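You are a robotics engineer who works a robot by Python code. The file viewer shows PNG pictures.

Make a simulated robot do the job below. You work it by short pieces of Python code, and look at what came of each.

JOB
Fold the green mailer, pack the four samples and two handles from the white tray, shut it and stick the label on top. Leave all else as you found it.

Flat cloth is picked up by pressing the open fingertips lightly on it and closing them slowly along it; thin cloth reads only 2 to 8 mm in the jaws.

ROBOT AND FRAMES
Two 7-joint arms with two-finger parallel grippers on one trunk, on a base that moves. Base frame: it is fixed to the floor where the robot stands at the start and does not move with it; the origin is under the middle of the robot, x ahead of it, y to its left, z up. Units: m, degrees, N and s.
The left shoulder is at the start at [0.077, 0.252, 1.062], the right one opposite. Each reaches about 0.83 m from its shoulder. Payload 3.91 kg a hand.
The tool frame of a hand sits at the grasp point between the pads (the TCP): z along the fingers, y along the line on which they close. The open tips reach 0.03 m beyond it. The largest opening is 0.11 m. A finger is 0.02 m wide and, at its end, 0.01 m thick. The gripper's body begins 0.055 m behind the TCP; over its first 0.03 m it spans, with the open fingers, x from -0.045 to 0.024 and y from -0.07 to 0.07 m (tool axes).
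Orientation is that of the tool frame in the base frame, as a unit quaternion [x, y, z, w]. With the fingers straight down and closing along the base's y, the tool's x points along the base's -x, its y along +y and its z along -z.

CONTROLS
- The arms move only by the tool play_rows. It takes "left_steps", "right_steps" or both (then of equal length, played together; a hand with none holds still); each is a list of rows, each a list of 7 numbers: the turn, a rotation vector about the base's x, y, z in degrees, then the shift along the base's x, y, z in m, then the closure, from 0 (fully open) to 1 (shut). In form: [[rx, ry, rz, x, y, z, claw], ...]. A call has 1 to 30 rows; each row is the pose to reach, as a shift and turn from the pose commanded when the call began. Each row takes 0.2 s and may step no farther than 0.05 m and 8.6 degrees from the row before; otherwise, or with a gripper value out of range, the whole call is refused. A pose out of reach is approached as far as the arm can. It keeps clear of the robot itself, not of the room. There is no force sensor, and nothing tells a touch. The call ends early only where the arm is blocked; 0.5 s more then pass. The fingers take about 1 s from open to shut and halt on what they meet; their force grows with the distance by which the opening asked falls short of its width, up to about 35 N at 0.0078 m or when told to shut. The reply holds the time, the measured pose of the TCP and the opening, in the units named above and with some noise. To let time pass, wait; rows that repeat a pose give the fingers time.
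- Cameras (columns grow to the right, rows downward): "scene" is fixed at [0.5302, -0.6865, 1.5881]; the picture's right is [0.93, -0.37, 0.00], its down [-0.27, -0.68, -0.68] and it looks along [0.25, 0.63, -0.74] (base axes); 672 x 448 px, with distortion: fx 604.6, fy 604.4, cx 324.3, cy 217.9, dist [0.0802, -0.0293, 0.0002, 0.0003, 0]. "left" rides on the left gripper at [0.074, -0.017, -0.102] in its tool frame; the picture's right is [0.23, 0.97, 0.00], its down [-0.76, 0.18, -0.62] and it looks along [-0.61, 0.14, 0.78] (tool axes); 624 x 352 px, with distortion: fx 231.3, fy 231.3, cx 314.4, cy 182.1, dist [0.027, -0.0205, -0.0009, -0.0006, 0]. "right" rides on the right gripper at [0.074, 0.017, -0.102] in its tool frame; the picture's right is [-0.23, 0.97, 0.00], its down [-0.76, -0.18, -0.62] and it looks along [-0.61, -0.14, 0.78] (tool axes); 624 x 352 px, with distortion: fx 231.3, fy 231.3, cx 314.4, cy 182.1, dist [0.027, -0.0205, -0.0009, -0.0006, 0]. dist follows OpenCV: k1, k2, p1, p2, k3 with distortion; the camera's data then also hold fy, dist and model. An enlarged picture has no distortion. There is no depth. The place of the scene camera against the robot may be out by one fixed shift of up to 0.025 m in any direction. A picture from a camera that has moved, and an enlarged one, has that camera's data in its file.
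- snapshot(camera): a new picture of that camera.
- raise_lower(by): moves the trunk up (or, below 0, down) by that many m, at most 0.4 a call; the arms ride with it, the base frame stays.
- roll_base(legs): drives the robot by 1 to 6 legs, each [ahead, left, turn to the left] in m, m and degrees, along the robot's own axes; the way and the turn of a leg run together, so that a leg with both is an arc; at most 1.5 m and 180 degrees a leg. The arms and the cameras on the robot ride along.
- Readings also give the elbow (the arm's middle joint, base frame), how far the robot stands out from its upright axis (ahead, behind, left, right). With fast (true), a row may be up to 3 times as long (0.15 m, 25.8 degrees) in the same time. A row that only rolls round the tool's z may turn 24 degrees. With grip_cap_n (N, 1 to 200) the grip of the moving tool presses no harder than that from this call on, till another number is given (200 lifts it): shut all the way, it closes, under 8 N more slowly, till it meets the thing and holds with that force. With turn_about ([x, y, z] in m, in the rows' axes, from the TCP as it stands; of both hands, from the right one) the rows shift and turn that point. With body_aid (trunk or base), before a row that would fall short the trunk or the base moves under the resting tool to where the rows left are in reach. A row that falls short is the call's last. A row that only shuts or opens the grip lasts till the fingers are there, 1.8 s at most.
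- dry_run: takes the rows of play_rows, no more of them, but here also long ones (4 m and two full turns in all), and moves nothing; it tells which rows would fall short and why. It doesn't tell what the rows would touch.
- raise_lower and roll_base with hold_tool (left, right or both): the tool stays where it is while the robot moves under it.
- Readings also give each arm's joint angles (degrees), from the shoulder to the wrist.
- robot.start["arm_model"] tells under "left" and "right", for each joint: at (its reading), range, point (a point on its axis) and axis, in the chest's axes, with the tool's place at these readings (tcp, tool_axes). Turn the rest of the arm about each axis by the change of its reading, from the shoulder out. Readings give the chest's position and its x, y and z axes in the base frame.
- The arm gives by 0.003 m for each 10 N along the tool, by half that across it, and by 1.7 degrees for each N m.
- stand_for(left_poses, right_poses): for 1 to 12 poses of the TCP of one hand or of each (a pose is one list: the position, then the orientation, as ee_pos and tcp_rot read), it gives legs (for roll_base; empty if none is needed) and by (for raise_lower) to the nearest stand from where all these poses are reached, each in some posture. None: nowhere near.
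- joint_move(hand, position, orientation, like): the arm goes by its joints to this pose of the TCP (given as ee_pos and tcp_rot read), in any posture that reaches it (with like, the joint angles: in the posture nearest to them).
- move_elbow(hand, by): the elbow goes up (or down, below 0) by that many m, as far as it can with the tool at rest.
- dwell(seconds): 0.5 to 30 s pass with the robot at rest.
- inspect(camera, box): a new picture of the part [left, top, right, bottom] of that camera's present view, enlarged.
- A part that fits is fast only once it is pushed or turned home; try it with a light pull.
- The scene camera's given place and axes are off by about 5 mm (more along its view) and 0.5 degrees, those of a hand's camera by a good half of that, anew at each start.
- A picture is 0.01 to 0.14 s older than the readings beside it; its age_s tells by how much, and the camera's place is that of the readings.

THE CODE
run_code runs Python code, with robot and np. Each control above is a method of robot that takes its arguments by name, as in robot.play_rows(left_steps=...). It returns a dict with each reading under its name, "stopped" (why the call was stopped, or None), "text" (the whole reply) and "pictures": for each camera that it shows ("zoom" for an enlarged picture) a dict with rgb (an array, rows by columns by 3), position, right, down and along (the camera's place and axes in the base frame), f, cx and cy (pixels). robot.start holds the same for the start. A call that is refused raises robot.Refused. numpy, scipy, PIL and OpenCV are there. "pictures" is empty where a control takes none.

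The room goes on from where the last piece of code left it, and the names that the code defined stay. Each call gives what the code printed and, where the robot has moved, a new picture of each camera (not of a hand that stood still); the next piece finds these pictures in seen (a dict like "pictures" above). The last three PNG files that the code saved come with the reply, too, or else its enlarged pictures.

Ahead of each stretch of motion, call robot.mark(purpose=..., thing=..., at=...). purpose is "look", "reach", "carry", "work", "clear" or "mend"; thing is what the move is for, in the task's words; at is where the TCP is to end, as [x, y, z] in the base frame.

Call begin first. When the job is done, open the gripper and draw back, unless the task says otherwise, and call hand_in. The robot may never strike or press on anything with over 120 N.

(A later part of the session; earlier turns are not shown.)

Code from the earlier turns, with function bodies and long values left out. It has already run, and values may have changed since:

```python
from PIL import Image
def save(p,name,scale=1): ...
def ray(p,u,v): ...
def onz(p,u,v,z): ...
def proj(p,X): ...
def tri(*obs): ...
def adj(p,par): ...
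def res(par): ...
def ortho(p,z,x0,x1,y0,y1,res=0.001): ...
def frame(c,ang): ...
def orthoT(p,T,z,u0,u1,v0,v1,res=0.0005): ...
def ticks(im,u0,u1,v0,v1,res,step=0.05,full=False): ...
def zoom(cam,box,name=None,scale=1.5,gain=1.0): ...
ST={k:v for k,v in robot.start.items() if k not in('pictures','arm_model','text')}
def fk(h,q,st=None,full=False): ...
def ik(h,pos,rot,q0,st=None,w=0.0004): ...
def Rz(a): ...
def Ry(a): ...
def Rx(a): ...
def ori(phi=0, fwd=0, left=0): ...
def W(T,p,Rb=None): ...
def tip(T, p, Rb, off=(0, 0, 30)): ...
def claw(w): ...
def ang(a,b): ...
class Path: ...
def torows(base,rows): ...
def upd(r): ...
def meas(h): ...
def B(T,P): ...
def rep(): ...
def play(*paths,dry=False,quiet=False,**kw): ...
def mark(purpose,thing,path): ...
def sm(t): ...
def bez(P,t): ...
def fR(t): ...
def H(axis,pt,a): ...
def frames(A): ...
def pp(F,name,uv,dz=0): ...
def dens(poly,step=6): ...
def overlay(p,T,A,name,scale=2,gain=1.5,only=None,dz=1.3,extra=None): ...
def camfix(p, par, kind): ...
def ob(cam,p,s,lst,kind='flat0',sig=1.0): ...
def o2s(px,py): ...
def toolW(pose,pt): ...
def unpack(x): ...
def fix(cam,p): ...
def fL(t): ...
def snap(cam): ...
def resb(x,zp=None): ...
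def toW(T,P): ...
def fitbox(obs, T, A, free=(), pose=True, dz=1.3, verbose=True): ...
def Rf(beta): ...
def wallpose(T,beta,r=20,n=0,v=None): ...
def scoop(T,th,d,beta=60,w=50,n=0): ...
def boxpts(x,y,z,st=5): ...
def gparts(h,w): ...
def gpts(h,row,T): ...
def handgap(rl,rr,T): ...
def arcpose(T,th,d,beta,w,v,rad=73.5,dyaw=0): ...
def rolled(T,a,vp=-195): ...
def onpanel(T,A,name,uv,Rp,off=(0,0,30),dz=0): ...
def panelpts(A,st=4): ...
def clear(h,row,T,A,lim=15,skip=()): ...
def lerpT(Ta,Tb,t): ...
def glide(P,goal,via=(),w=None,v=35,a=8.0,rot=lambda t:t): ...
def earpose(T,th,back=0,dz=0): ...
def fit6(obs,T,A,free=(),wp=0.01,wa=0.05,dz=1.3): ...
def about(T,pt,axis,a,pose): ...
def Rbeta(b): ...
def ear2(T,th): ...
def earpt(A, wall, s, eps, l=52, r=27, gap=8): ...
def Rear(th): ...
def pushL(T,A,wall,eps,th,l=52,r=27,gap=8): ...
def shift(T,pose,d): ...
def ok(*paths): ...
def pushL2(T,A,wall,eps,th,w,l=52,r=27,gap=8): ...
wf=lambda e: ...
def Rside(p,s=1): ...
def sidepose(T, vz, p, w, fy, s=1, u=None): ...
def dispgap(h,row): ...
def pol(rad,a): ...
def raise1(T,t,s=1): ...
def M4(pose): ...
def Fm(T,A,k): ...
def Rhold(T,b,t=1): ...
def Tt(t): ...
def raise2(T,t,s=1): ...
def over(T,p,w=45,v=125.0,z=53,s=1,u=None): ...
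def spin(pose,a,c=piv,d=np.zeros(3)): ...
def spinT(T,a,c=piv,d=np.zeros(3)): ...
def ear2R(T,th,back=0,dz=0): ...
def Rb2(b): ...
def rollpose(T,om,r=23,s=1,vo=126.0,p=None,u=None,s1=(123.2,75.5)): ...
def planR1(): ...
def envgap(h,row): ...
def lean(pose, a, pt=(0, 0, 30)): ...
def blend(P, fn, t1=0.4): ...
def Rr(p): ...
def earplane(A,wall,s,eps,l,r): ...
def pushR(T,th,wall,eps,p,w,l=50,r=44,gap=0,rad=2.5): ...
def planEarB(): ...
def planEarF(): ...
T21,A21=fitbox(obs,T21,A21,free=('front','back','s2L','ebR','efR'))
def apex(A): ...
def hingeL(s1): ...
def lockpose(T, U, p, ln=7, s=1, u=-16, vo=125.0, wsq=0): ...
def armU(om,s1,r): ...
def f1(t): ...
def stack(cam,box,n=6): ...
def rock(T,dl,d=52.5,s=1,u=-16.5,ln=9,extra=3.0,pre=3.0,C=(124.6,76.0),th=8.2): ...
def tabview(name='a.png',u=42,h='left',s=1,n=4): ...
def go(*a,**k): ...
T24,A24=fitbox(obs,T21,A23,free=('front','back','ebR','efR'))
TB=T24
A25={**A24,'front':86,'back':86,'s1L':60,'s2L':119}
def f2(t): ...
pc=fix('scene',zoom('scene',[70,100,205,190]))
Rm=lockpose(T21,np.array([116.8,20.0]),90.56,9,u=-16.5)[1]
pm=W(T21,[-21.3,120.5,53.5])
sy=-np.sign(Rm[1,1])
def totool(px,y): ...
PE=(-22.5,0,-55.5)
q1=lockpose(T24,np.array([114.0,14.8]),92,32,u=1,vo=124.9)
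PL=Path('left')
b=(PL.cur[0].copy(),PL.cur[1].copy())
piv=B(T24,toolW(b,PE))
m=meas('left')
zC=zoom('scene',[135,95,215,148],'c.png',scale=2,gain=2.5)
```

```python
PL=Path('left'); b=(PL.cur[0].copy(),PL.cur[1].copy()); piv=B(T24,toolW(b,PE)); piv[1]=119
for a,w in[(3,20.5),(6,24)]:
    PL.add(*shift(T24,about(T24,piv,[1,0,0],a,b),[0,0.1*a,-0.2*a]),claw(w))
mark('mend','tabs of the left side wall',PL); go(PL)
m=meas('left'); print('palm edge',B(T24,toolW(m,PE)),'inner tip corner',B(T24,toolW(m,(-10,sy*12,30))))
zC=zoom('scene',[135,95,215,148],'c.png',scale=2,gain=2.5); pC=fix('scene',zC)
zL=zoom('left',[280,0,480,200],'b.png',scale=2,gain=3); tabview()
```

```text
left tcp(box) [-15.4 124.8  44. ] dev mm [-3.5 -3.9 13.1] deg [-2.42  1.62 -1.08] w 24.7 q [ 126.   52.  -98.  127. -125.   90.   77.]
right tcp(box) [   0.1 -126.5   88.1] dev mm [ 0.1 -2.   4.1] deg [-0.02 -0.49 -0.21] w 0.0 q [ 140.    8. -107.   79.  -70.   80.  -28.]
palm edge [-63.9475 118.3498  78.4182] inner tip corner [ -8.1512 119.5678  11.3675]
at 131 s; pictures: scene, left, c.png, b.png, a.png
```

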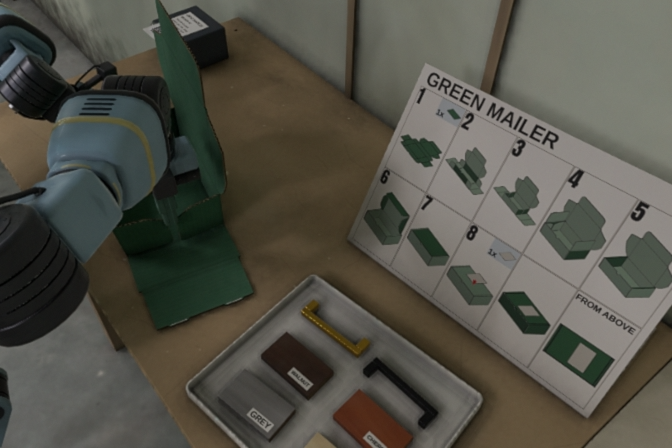

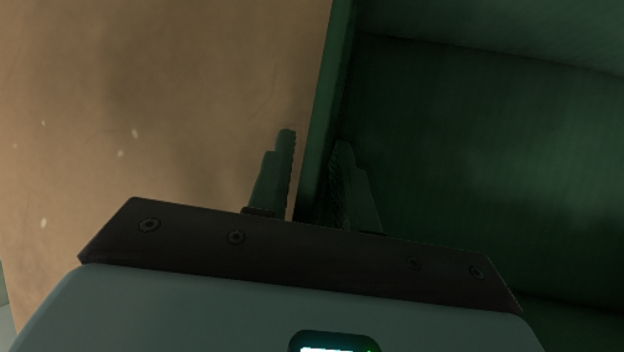

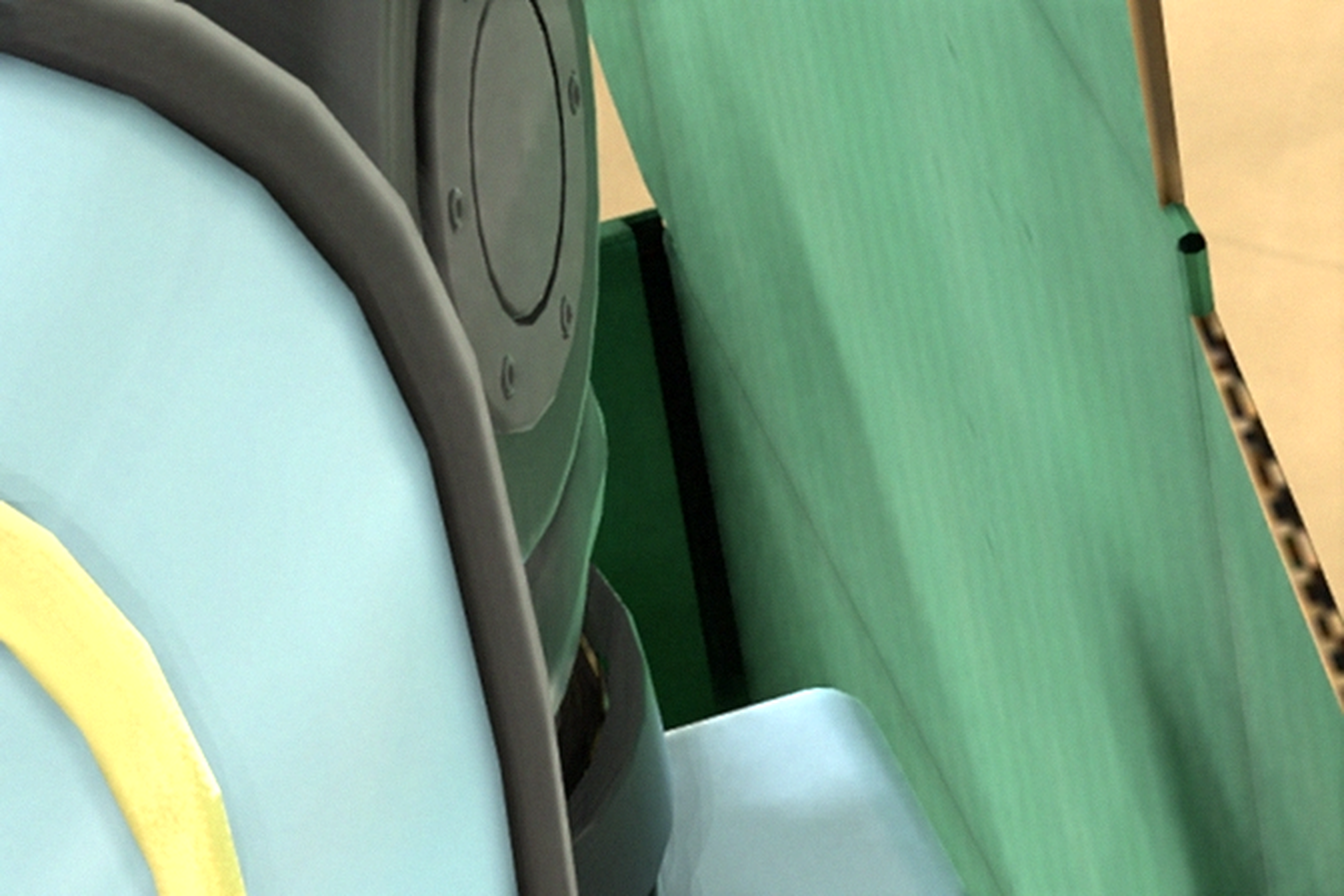

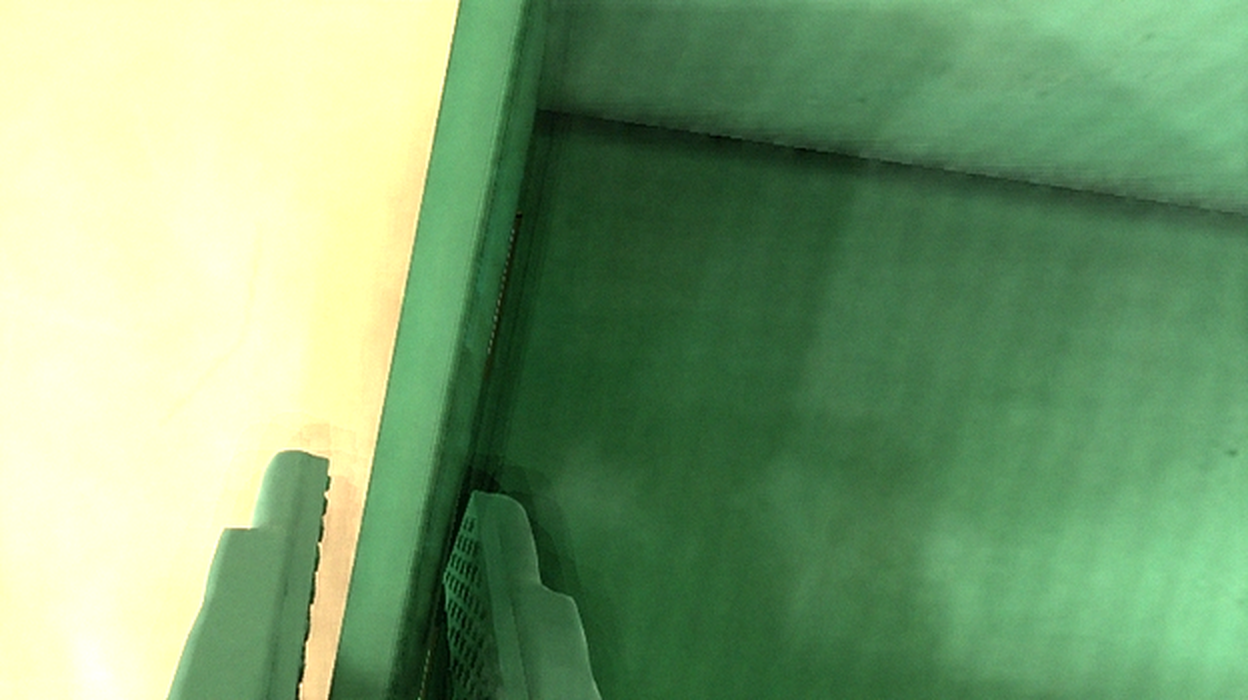

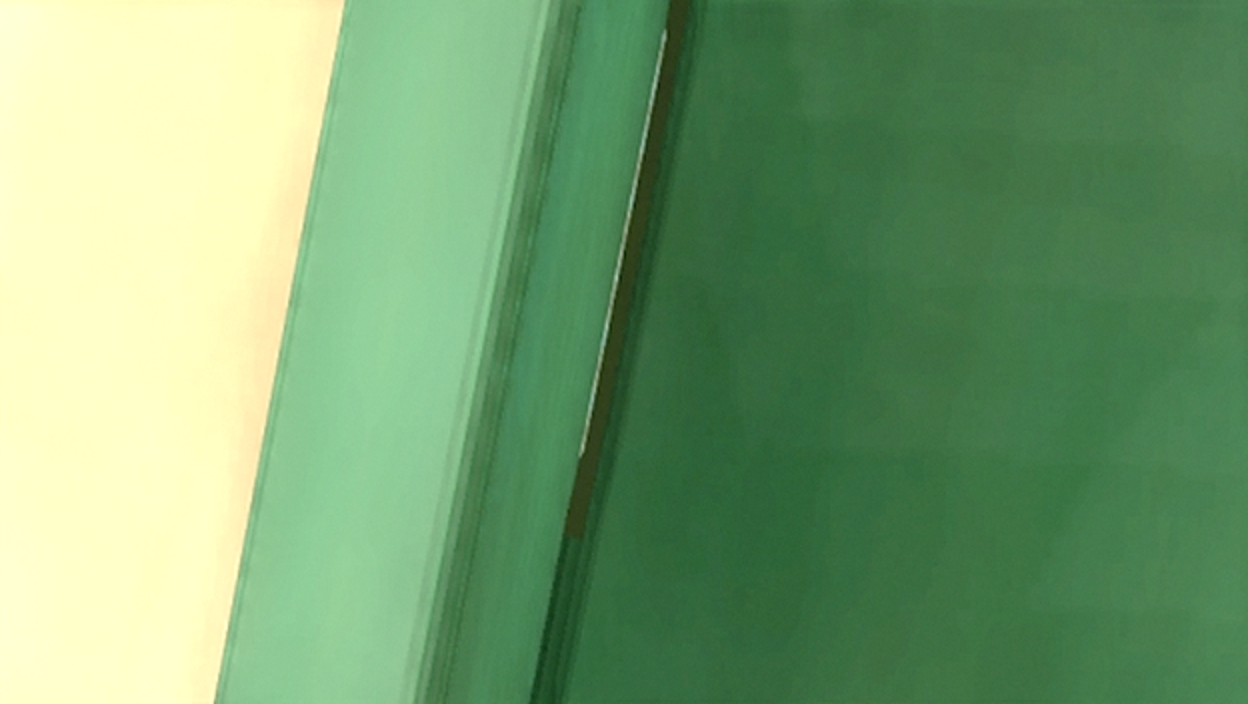

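```python
def palmz(n=6,h='left',T=None):
    zs=[]
    for _ in range(n):
        upd(robot.snapshot(camera=h)); zs.append(B(TB if T is None else T,toolW(meas(h),PE)))
    return np.mean(zs,0).round(2)
print('before',palmz())
PL=Path('left'); b=(PL.cur[0].copy(),PL.cur[1].copy())
for k in(0.5,1.0): PL.add(*shift(T24,lean(b,0.8*k,(0,0,0)),[1.8*k,-1.2*k,-7.5*k]),PL.cur[2])
mark('work','tabs of the left side wall',PL); go(PL)
print('after',palmz())
zC=zoom('scene',[135,95,215,148],'c.png',scale=2,gain=2.5); pC=fix('scene',zC); tabview()
```

```text
before [-63.95 118.35  78.42]
left tcp(box) [-16.5 124.2  43.1] dev mm [-6.4 -3.3 19.7] deg [-2.35  2.32 -1.12] w 24.3 q [ 125.   52.  -98.  127. -126.   90.   77.]
right tcp(box) [  -1.  -126.1   86.5] dev mm [-1.  -1.6  2.5] deg [ 0.06 -0.57 -0.3 ] w 0.0 q [ 140.    8. -107.   79.  -70.   80.  -28.]
after [-65.18 117.9   77.44]
at 132 s; pictures: scene, c.png, a.png
```

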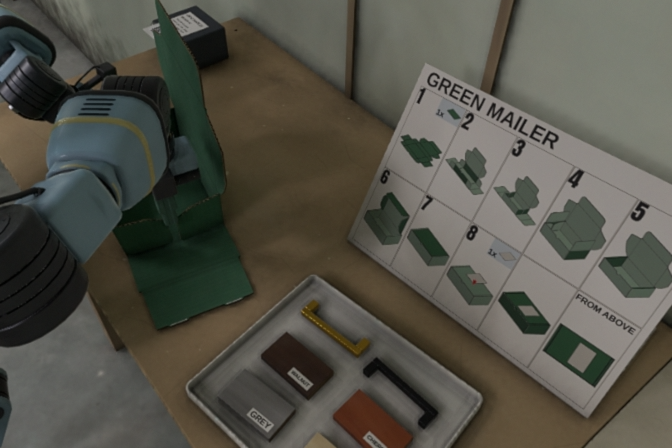

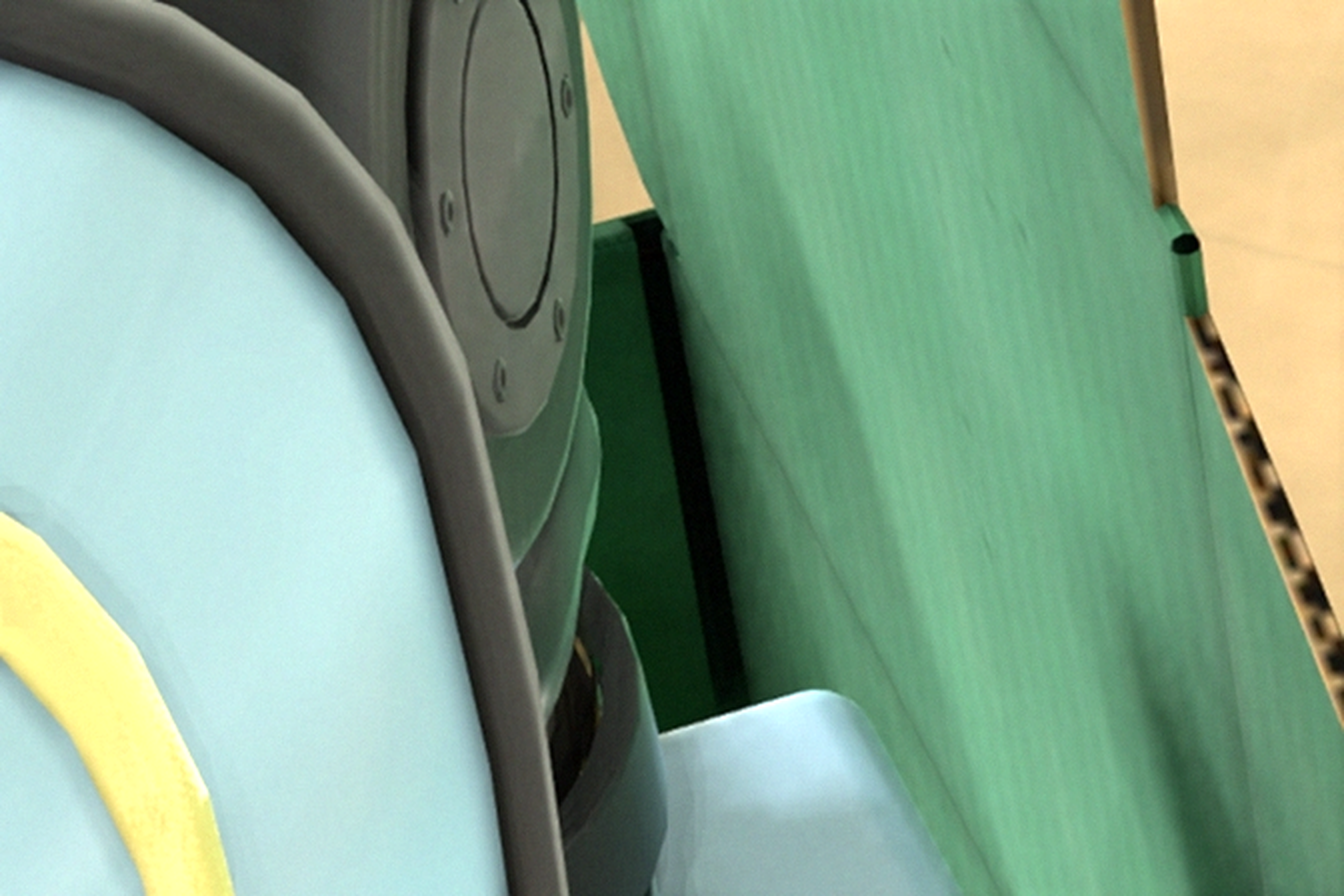

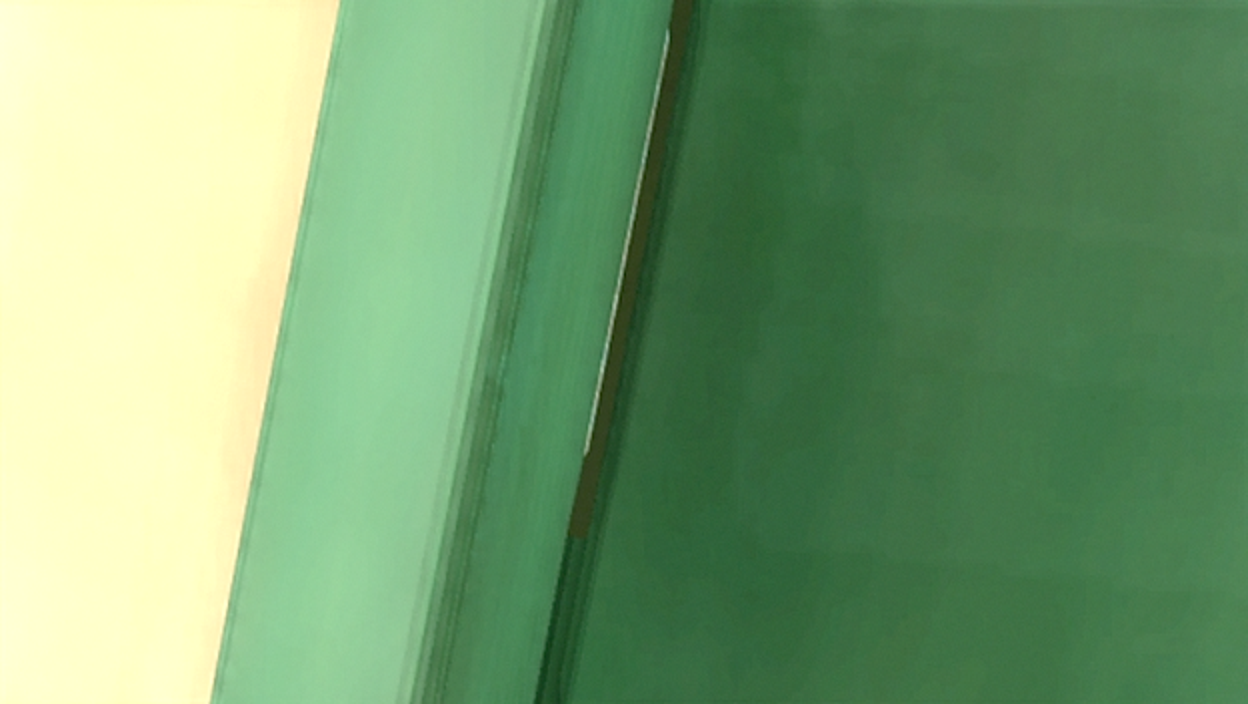

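```python
zB=zoom('scene',[110,190,275,340],'a.png',scale=2,gain=1.6); pB=fix('scene',zB)
zL=zoom('left',[290,0,470,200],'b.png',scale=2,gain=4); pL=fix('left',zL)
overlay(pL,T24,{**A25,'front':89,'back':88},'c.png',gain=4,only=('base',))
```

```text
at 132 s; pictures: a.png, b.png, c.png
```

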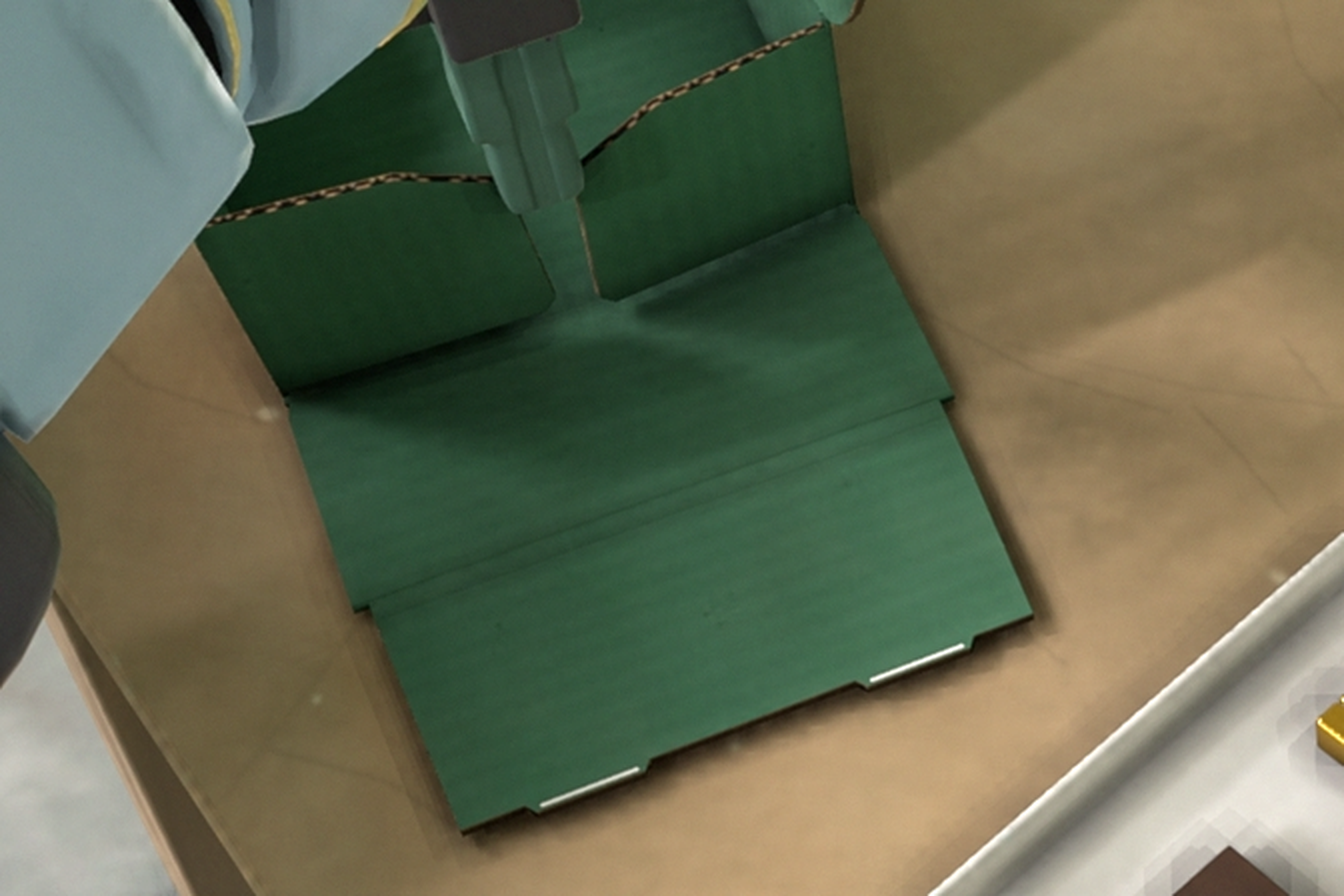

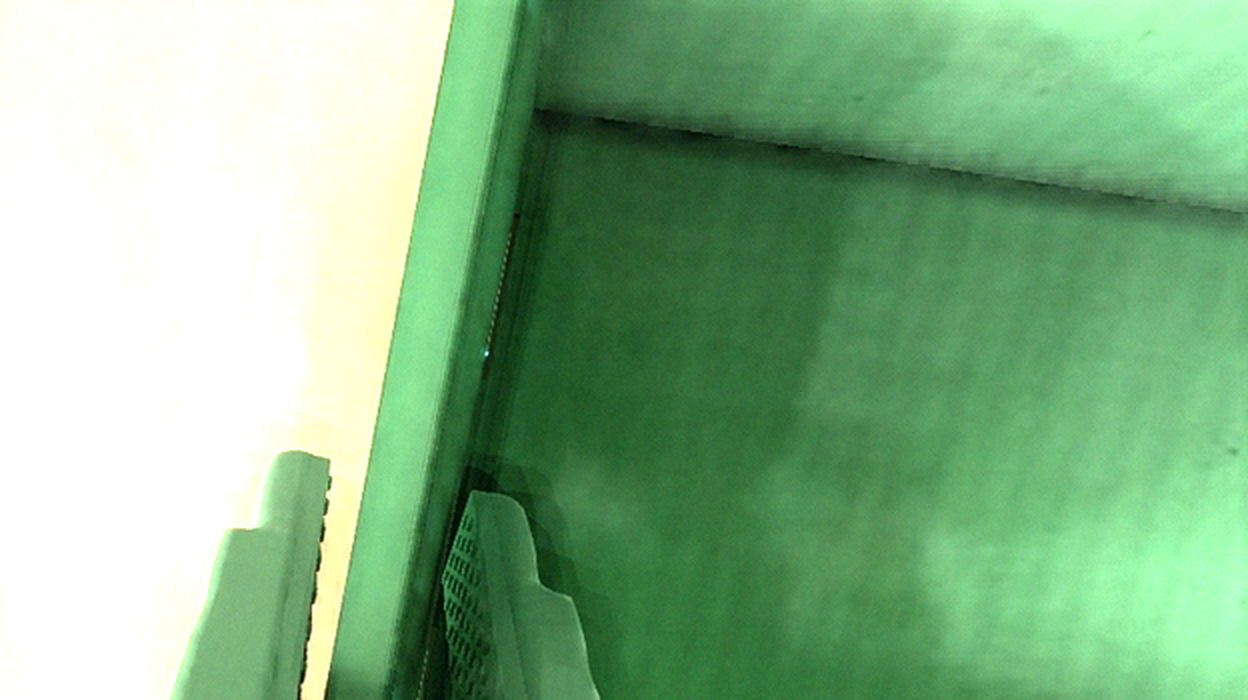

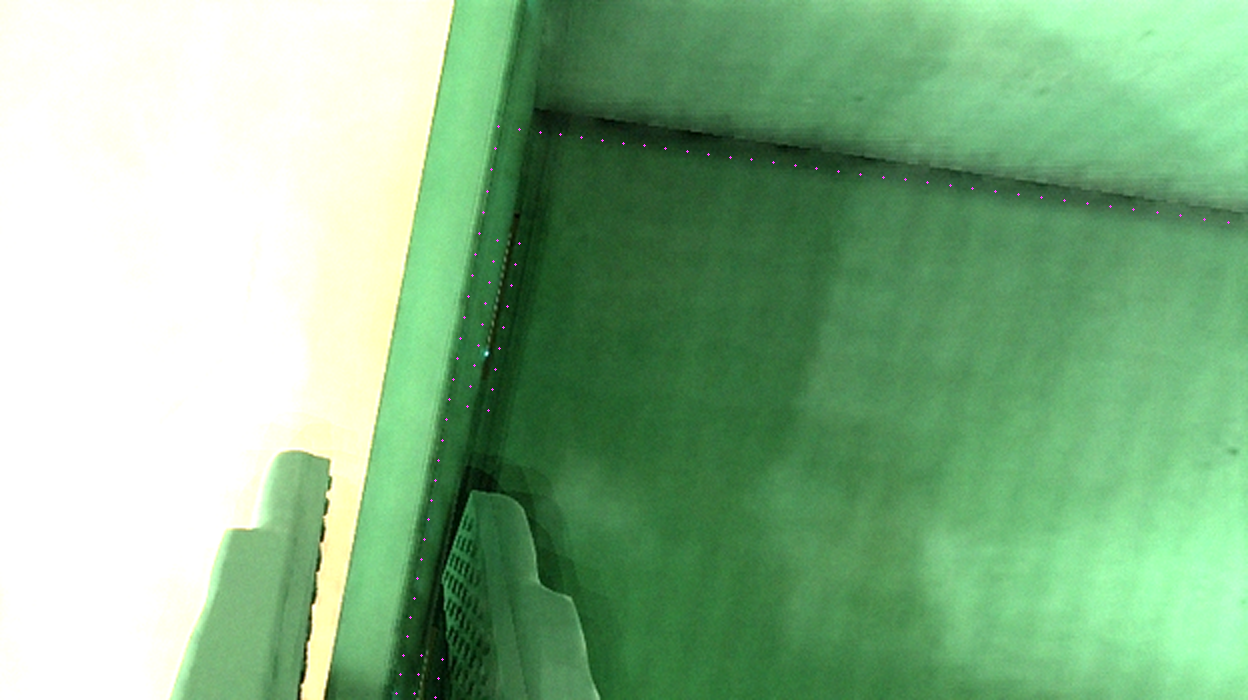

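```python
obs=[(pB,2,[('sideR',(80.5,-197.5),(955,397)),('sideR',(80.5,-123.5),(858,211)),('sideR',(-80.5,-123.5),(288,405)),('sideR',(-80.5,-197.5),(355,609)),('s2R',(73.5,-275.3),(1032,614)),('s2R',(-73.5,-275.3),(463,829)),
 ('ebR',(86,-195.5),(599,292),0),('ebR',(150,-120.5),(824,23),0),('ebR',(146.5,-170),(650,105),0),('efR',(-86,-195.5),(554,296),0),('efR',(-146.5,-170),(391,176),0)]),
 (pL,2,[('base',(58,115.5),(521,213)),('base',(25.5,115.5),(490,379))])]
T26,A26=fitbox(obs,T24,{**A25,'front':89,'back':88},free=('front','back','ebR','efR','s1R')); TB=T26; rep()
m=meas('left'); print('palm',B(T26,toolW(m,PE)),'bump inner corner',B(T26,toolW(m,(-45,sy*22,-65))),'inner tip',B(T26,toolW(m,(-10,sy*12.15,30))))
def sweeppose(T,vi,w,ln=30.5,u=0,zp=81.3,dl=1.2,s=1):
    q=lean(sidepose(T,(vi,20),90+dl,w,w/2,s,u),ln); dz=zp-B(T,toolW(q,PE))[2]
    return (*shift(T,q[:2],[0,0,dz]),w)
q=sweeppose(T26,113.3,27,u=-3)
print('palm',B(T26,toolW(q,PE)),'bump inner corner',B(T26,toolW(q,(-45,sy*22,-65))),'tip',B(T26,toolW(q,(-10,sy*13.5,30))))
```

```text
shift [4.  1.9 0. ] yaw 3.44 {'front': np.float64(84.0), 'back': np.float64(89.4), 'ebR': np.float64(84.9), 'efR': np.float64(83.6), 's1R': np.float64(3.4)} res [ 0.3 -0.4  2.4 -0.3 -1.7  0.8 -0.7  1.4  1.9 -0.8 -1.6  1.  -1.4  1.1  0.4  1.7  0.4 -0.7  1.5 -1.2  0.   1.2 -0.7 -0.7 -1.9 -0. ]
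left tcp(box) [-22.5 122.   43.1] dev mm [-6.4 -3.4 19.7] deg [-2.38  2.28 -1.12] w 24.3 q [ 125.   52.  -98.  127. -126.   90.   77.]
right tcp(box) [  -3.  -128.    86.5] dev mm [-1.  -1.6  2.5] deg [ 0.07 -0.57 -0.3 ] w 0.0 q [ 140.    8. -107.   79.  -70.   80.  -28.]
palm [-71.0541 114.9283  77.4372] bump inner corner [-95.4475  94.6253  68.8786] inner tip [-15.1758 116.7279  10.4409]
palm [-65.7812 125.4934  81.3   ] bump inner corner [-89.9895 103.5659  77.6058] tip [-11.6163 113.4063  13.707 ]
at 132 s; pictures: none, as the robot has not moved
```

```python
def palmAt(h='left',T=None,vr=118):
    T=TB if T is None else T; m=meas(h); a=B(T,toolW(m,(PE[0],-20,PE[2]))); b=B(T,toolW(m,(PE[0],20,PE[2]))); return (a+(b-a)*(vr-a[1])/(b[1]-a[1])).round(2)
q=sweeppose(T26,113.2,33,ln=30,u=-4.5,zp=82.2,dl=3.5)
PL=Path('left'); m=meas('left'); PL.add(*shift(T26,m,[0,0.5,0]),claw(24.3)); PL.to(q[:2],w=33,n=2); PL.wait(1)
for k in(0.5,1.0): PL.add(*shift(T26,lean(q[:2],0.5*k,(0,0,0)),[3*k,0,-13*k]),claw(33))
mark('mend','tabs of the left side wall',PL); go(PL); print('palm',palmAt(),'tip',B(T26,toolW(meas('left'),(-10,sy*ST['left_grip_width']*500,30))))
z0=zoom('scene',[135,95,215,148],'a.png',scale=2,gain=2.5)
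PL=Path('left')
for w in(29.5,26,22.5,19,15.5,12): PL.add(PL.cur[0],PL.cur[1],claw(w))
go(PL); print('palm',palmAt(),'tip',B(T26,toolW(meas('left'),(-10,sy*ST['left_grip_width']*500,30))))
z1=zoom('scene',[135,95,215,148],'b.png',scale=2,gain=2.5)
```

```text
left tcp(box) [-20.7 125.8  41.7] dev mm [-4.2 -2.3  9.2] deg [-0.71  0.94  0.44] w 33.5 q [ 124.   57.  -95.  127. -121.   81.   76.]
right tcp(box) [  -1.8 -127.2   88.5] dev mm [ 0.2 -0.8  4.5] deg [-0.01 -0.32 -0.21] w 0.0 q [ 141.    8. -107.   79.  -70.   80.  -28.]
palm [-67.56 118.    78.56] tip [-14.463  110.5828   9.893 ]
left tcp(box) [-20.2 123.7  40.9] dev mm [-3.7 -4.4  8.4] deg [-1.45  0.88 -0.36] w 13.6 q [ 124.   57.  -95.  127. -121.   80.   76.]
right tcp(box) [  -1.4 -127.7   86.8] dev mm [ 0.6 -1.3  2.8] deg [-0.01 -0.32 -0.21] w 0.0 q [ 141.    8. -107.   79.  -70.   80.  -28.]
palm [-67.22 118.    77.83] tip [-14.087  117.9982   9.6559]
at 135 s; pictures: scene, left, a.png, b.png
```

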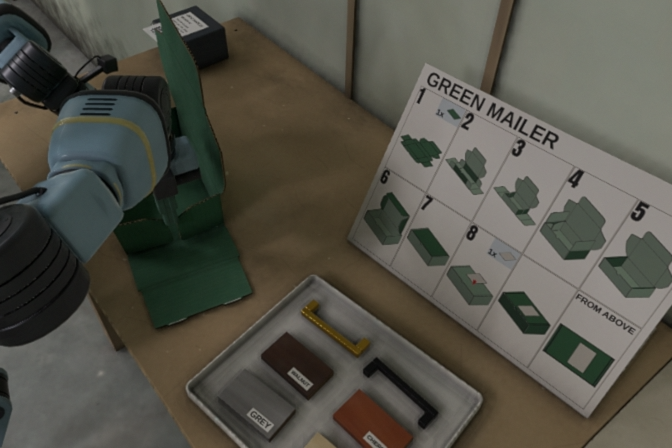

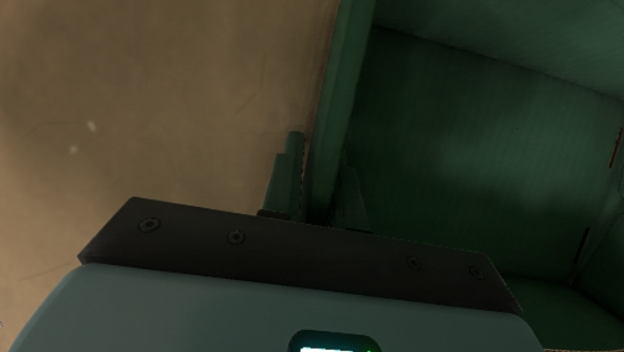

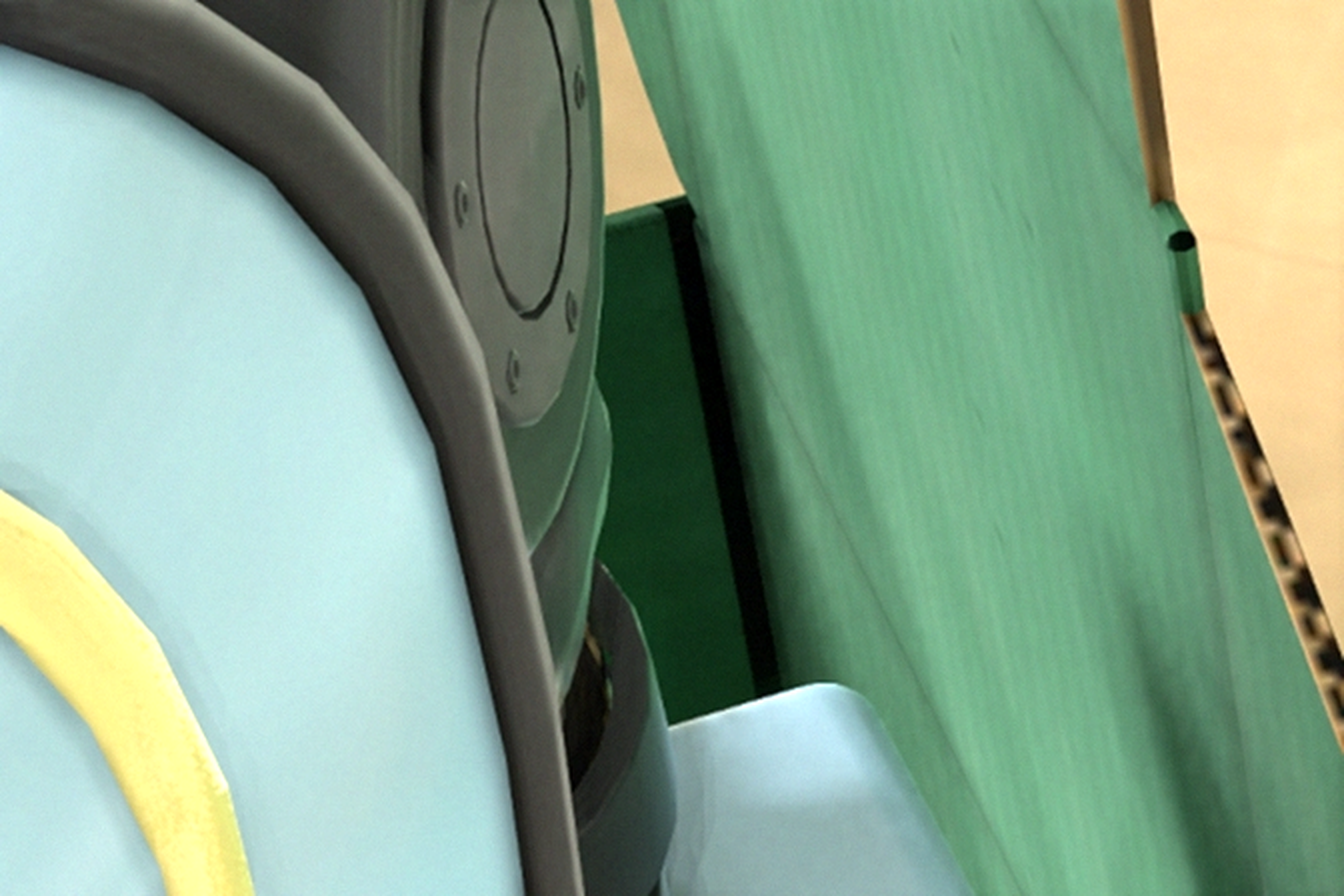

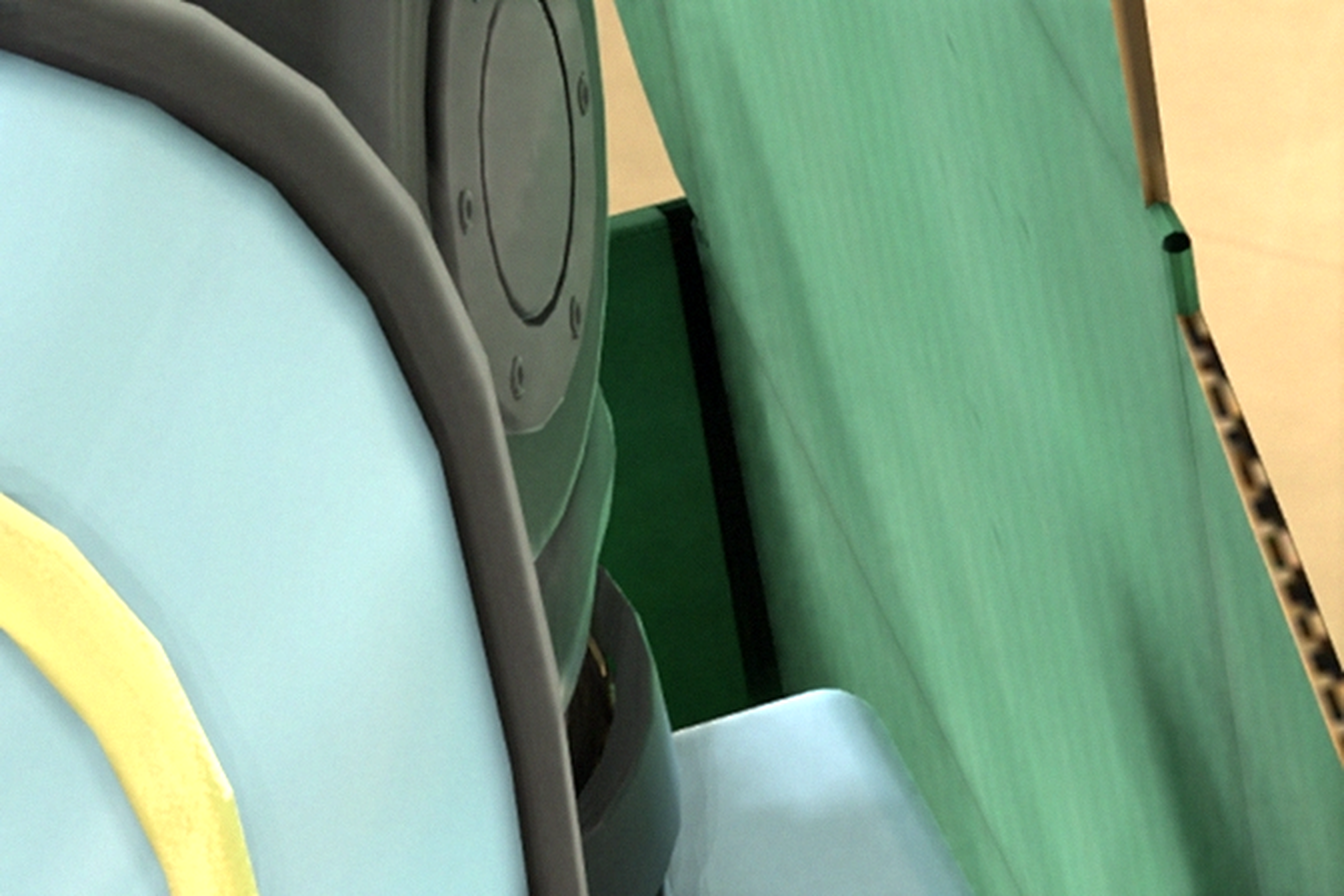

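```python
def show(cam,box,name,n=3,gain=1.6,gam=1.0):
    im,p=stack(cam,box,n); g=np.clip((im/255*gain)**gam*255,0,255).astype(np.uint8); Image.fromarray(g).resize((im.shape[1]*2,im.shape[0]*2),Image.BICUBIC).save(name); return p
show('scene',[520,185,632,265],'a.png',gain=1.8); show('scene',[575,220,672,305],'b.png',gain=1.8); show('scene',[150,280,262,335],'c.png',gain=1.6)
```

```text
at 135 s; pictures: a.png, b.png, c.png
```

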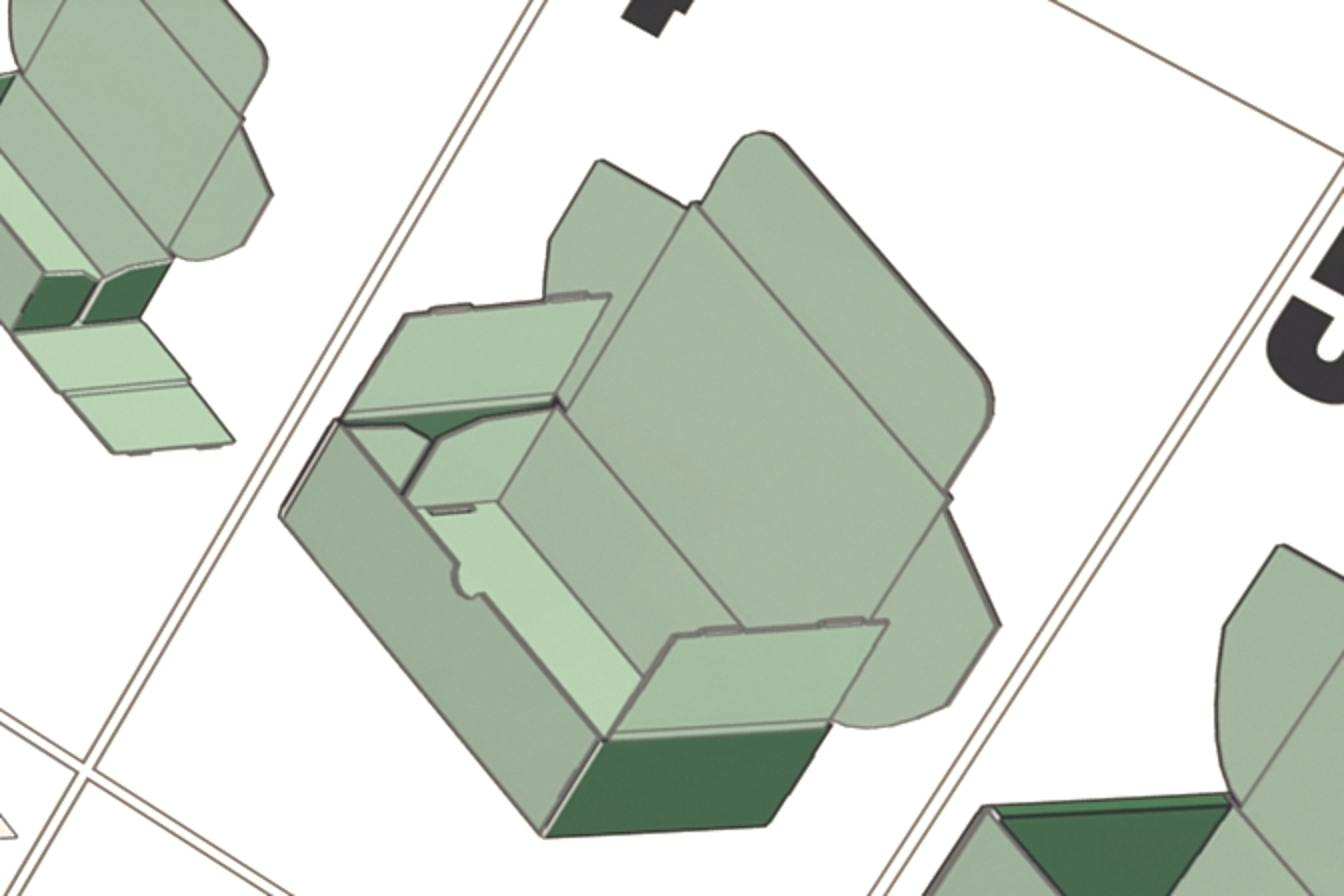

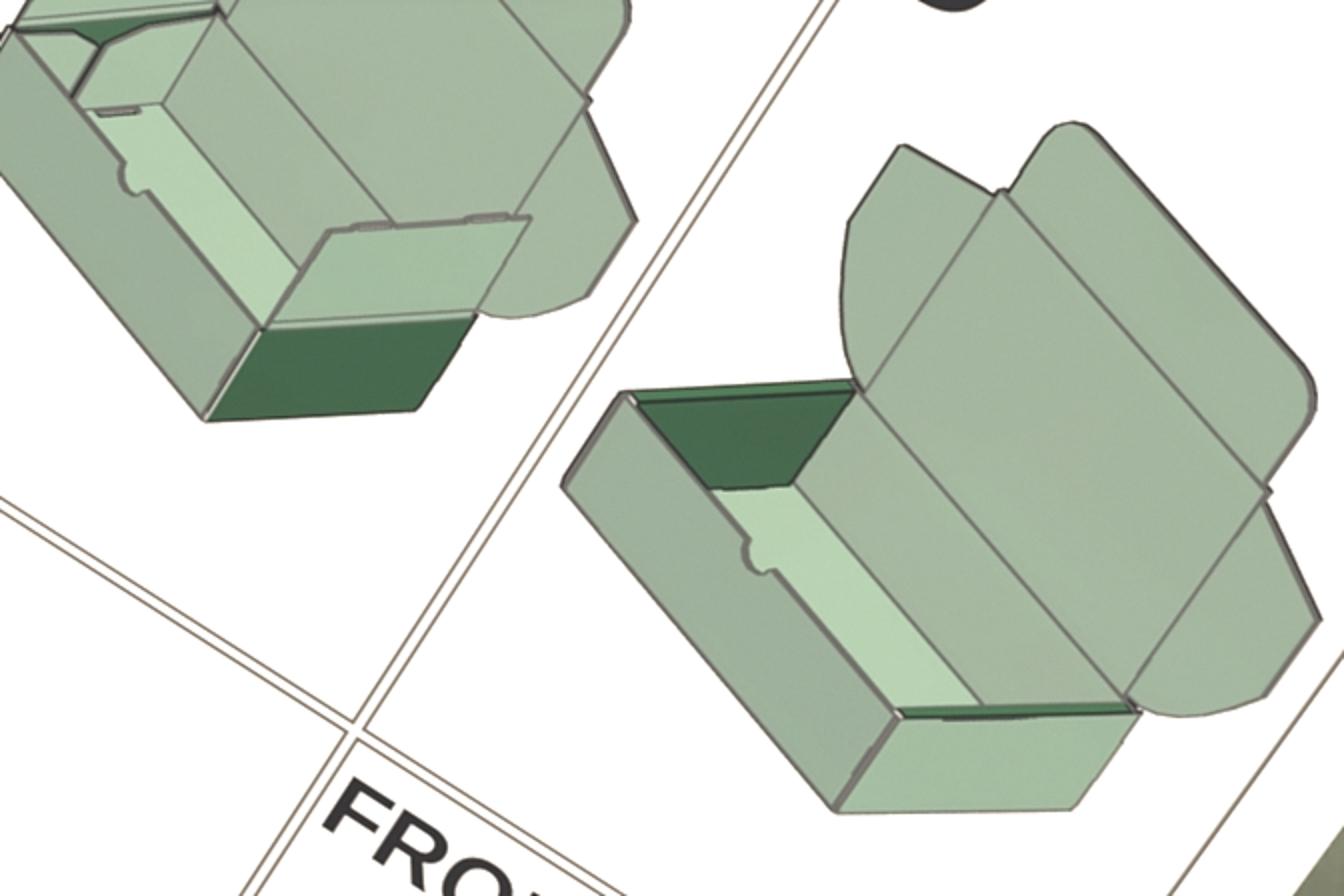

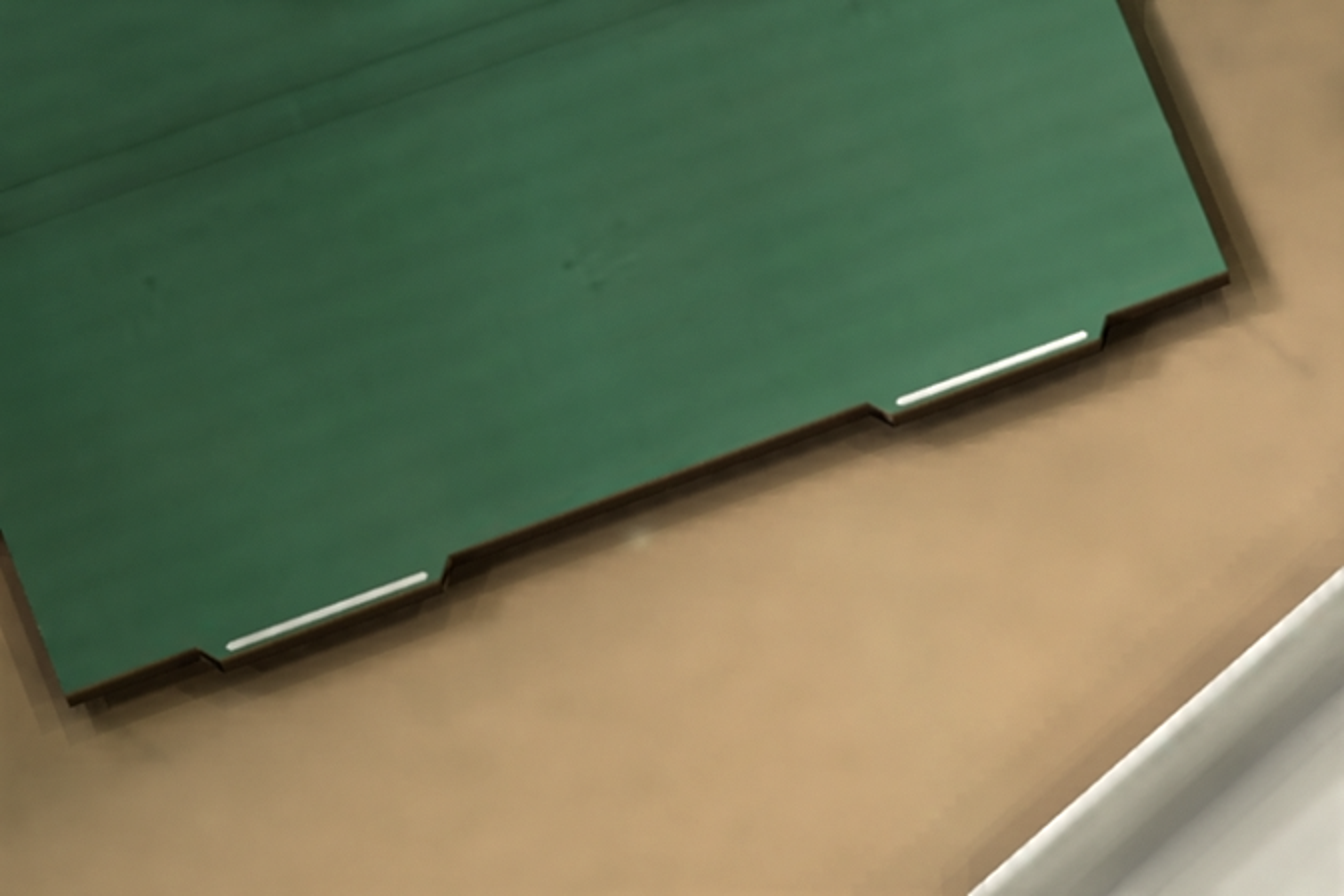

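```python
m=meas('left'); print('bump',B(T26,toolW(m,(-45,sy*22,-65))),B(T26,toolW(m,(-22.5,sy*22,-65))))
PL=Path('left'); b=(PL.cur[0].copy(),PL.cur[1].copy())
for k in(0.33,0.66,1.0): PL.add(*shift(T26,lean(b,1.0*k,(0,0,0)),[2.5*k,-0.8*k,-11*k]),PL.cur[2])
PL.wait(2)
mark('work','tabs of the left side wall',PL); go(PL); print('palm',palmAt())
z2=zoom('scene',[135,95,215,148],'b.png',scale=2,gain=2.5)
a=np.asarray(z1['rgb']).astype(float); c=np.asarray(z2['rgb']).astype(float)
Image.fromarray(np.clip(np.hstack([a[80:160,290:370],c[80:160,290:370]])*3.5,0,255).astype(np.uint8)).resize((1440,720),Image.BICUBIC).save('a.png')
```

```text
bump [-91.5983 101.0248  74.347 ] [-72.0435 100.4899  85.4635]
left tcp(box) [-19.8 123.7  39.2] dev mm [-5.8 -3.6 17.7] deg [-1.65  1.55 -0.5 ] w 12.8 q [ 123.   57.  -95.  127. -121.   80.   76.]
right tcp(box) [  -1.7 -127.8   86.6] dev mm [ 0.3 -1.4  2.6] deg [ 0.07 -0.57 -0.21] w 0.0 q [ 140.    8. -107.   79.  -70.   80.  -28.]
palm [-67.05 118.    75.87]
at 136 s; pictures: scene, b.png, a.png
```

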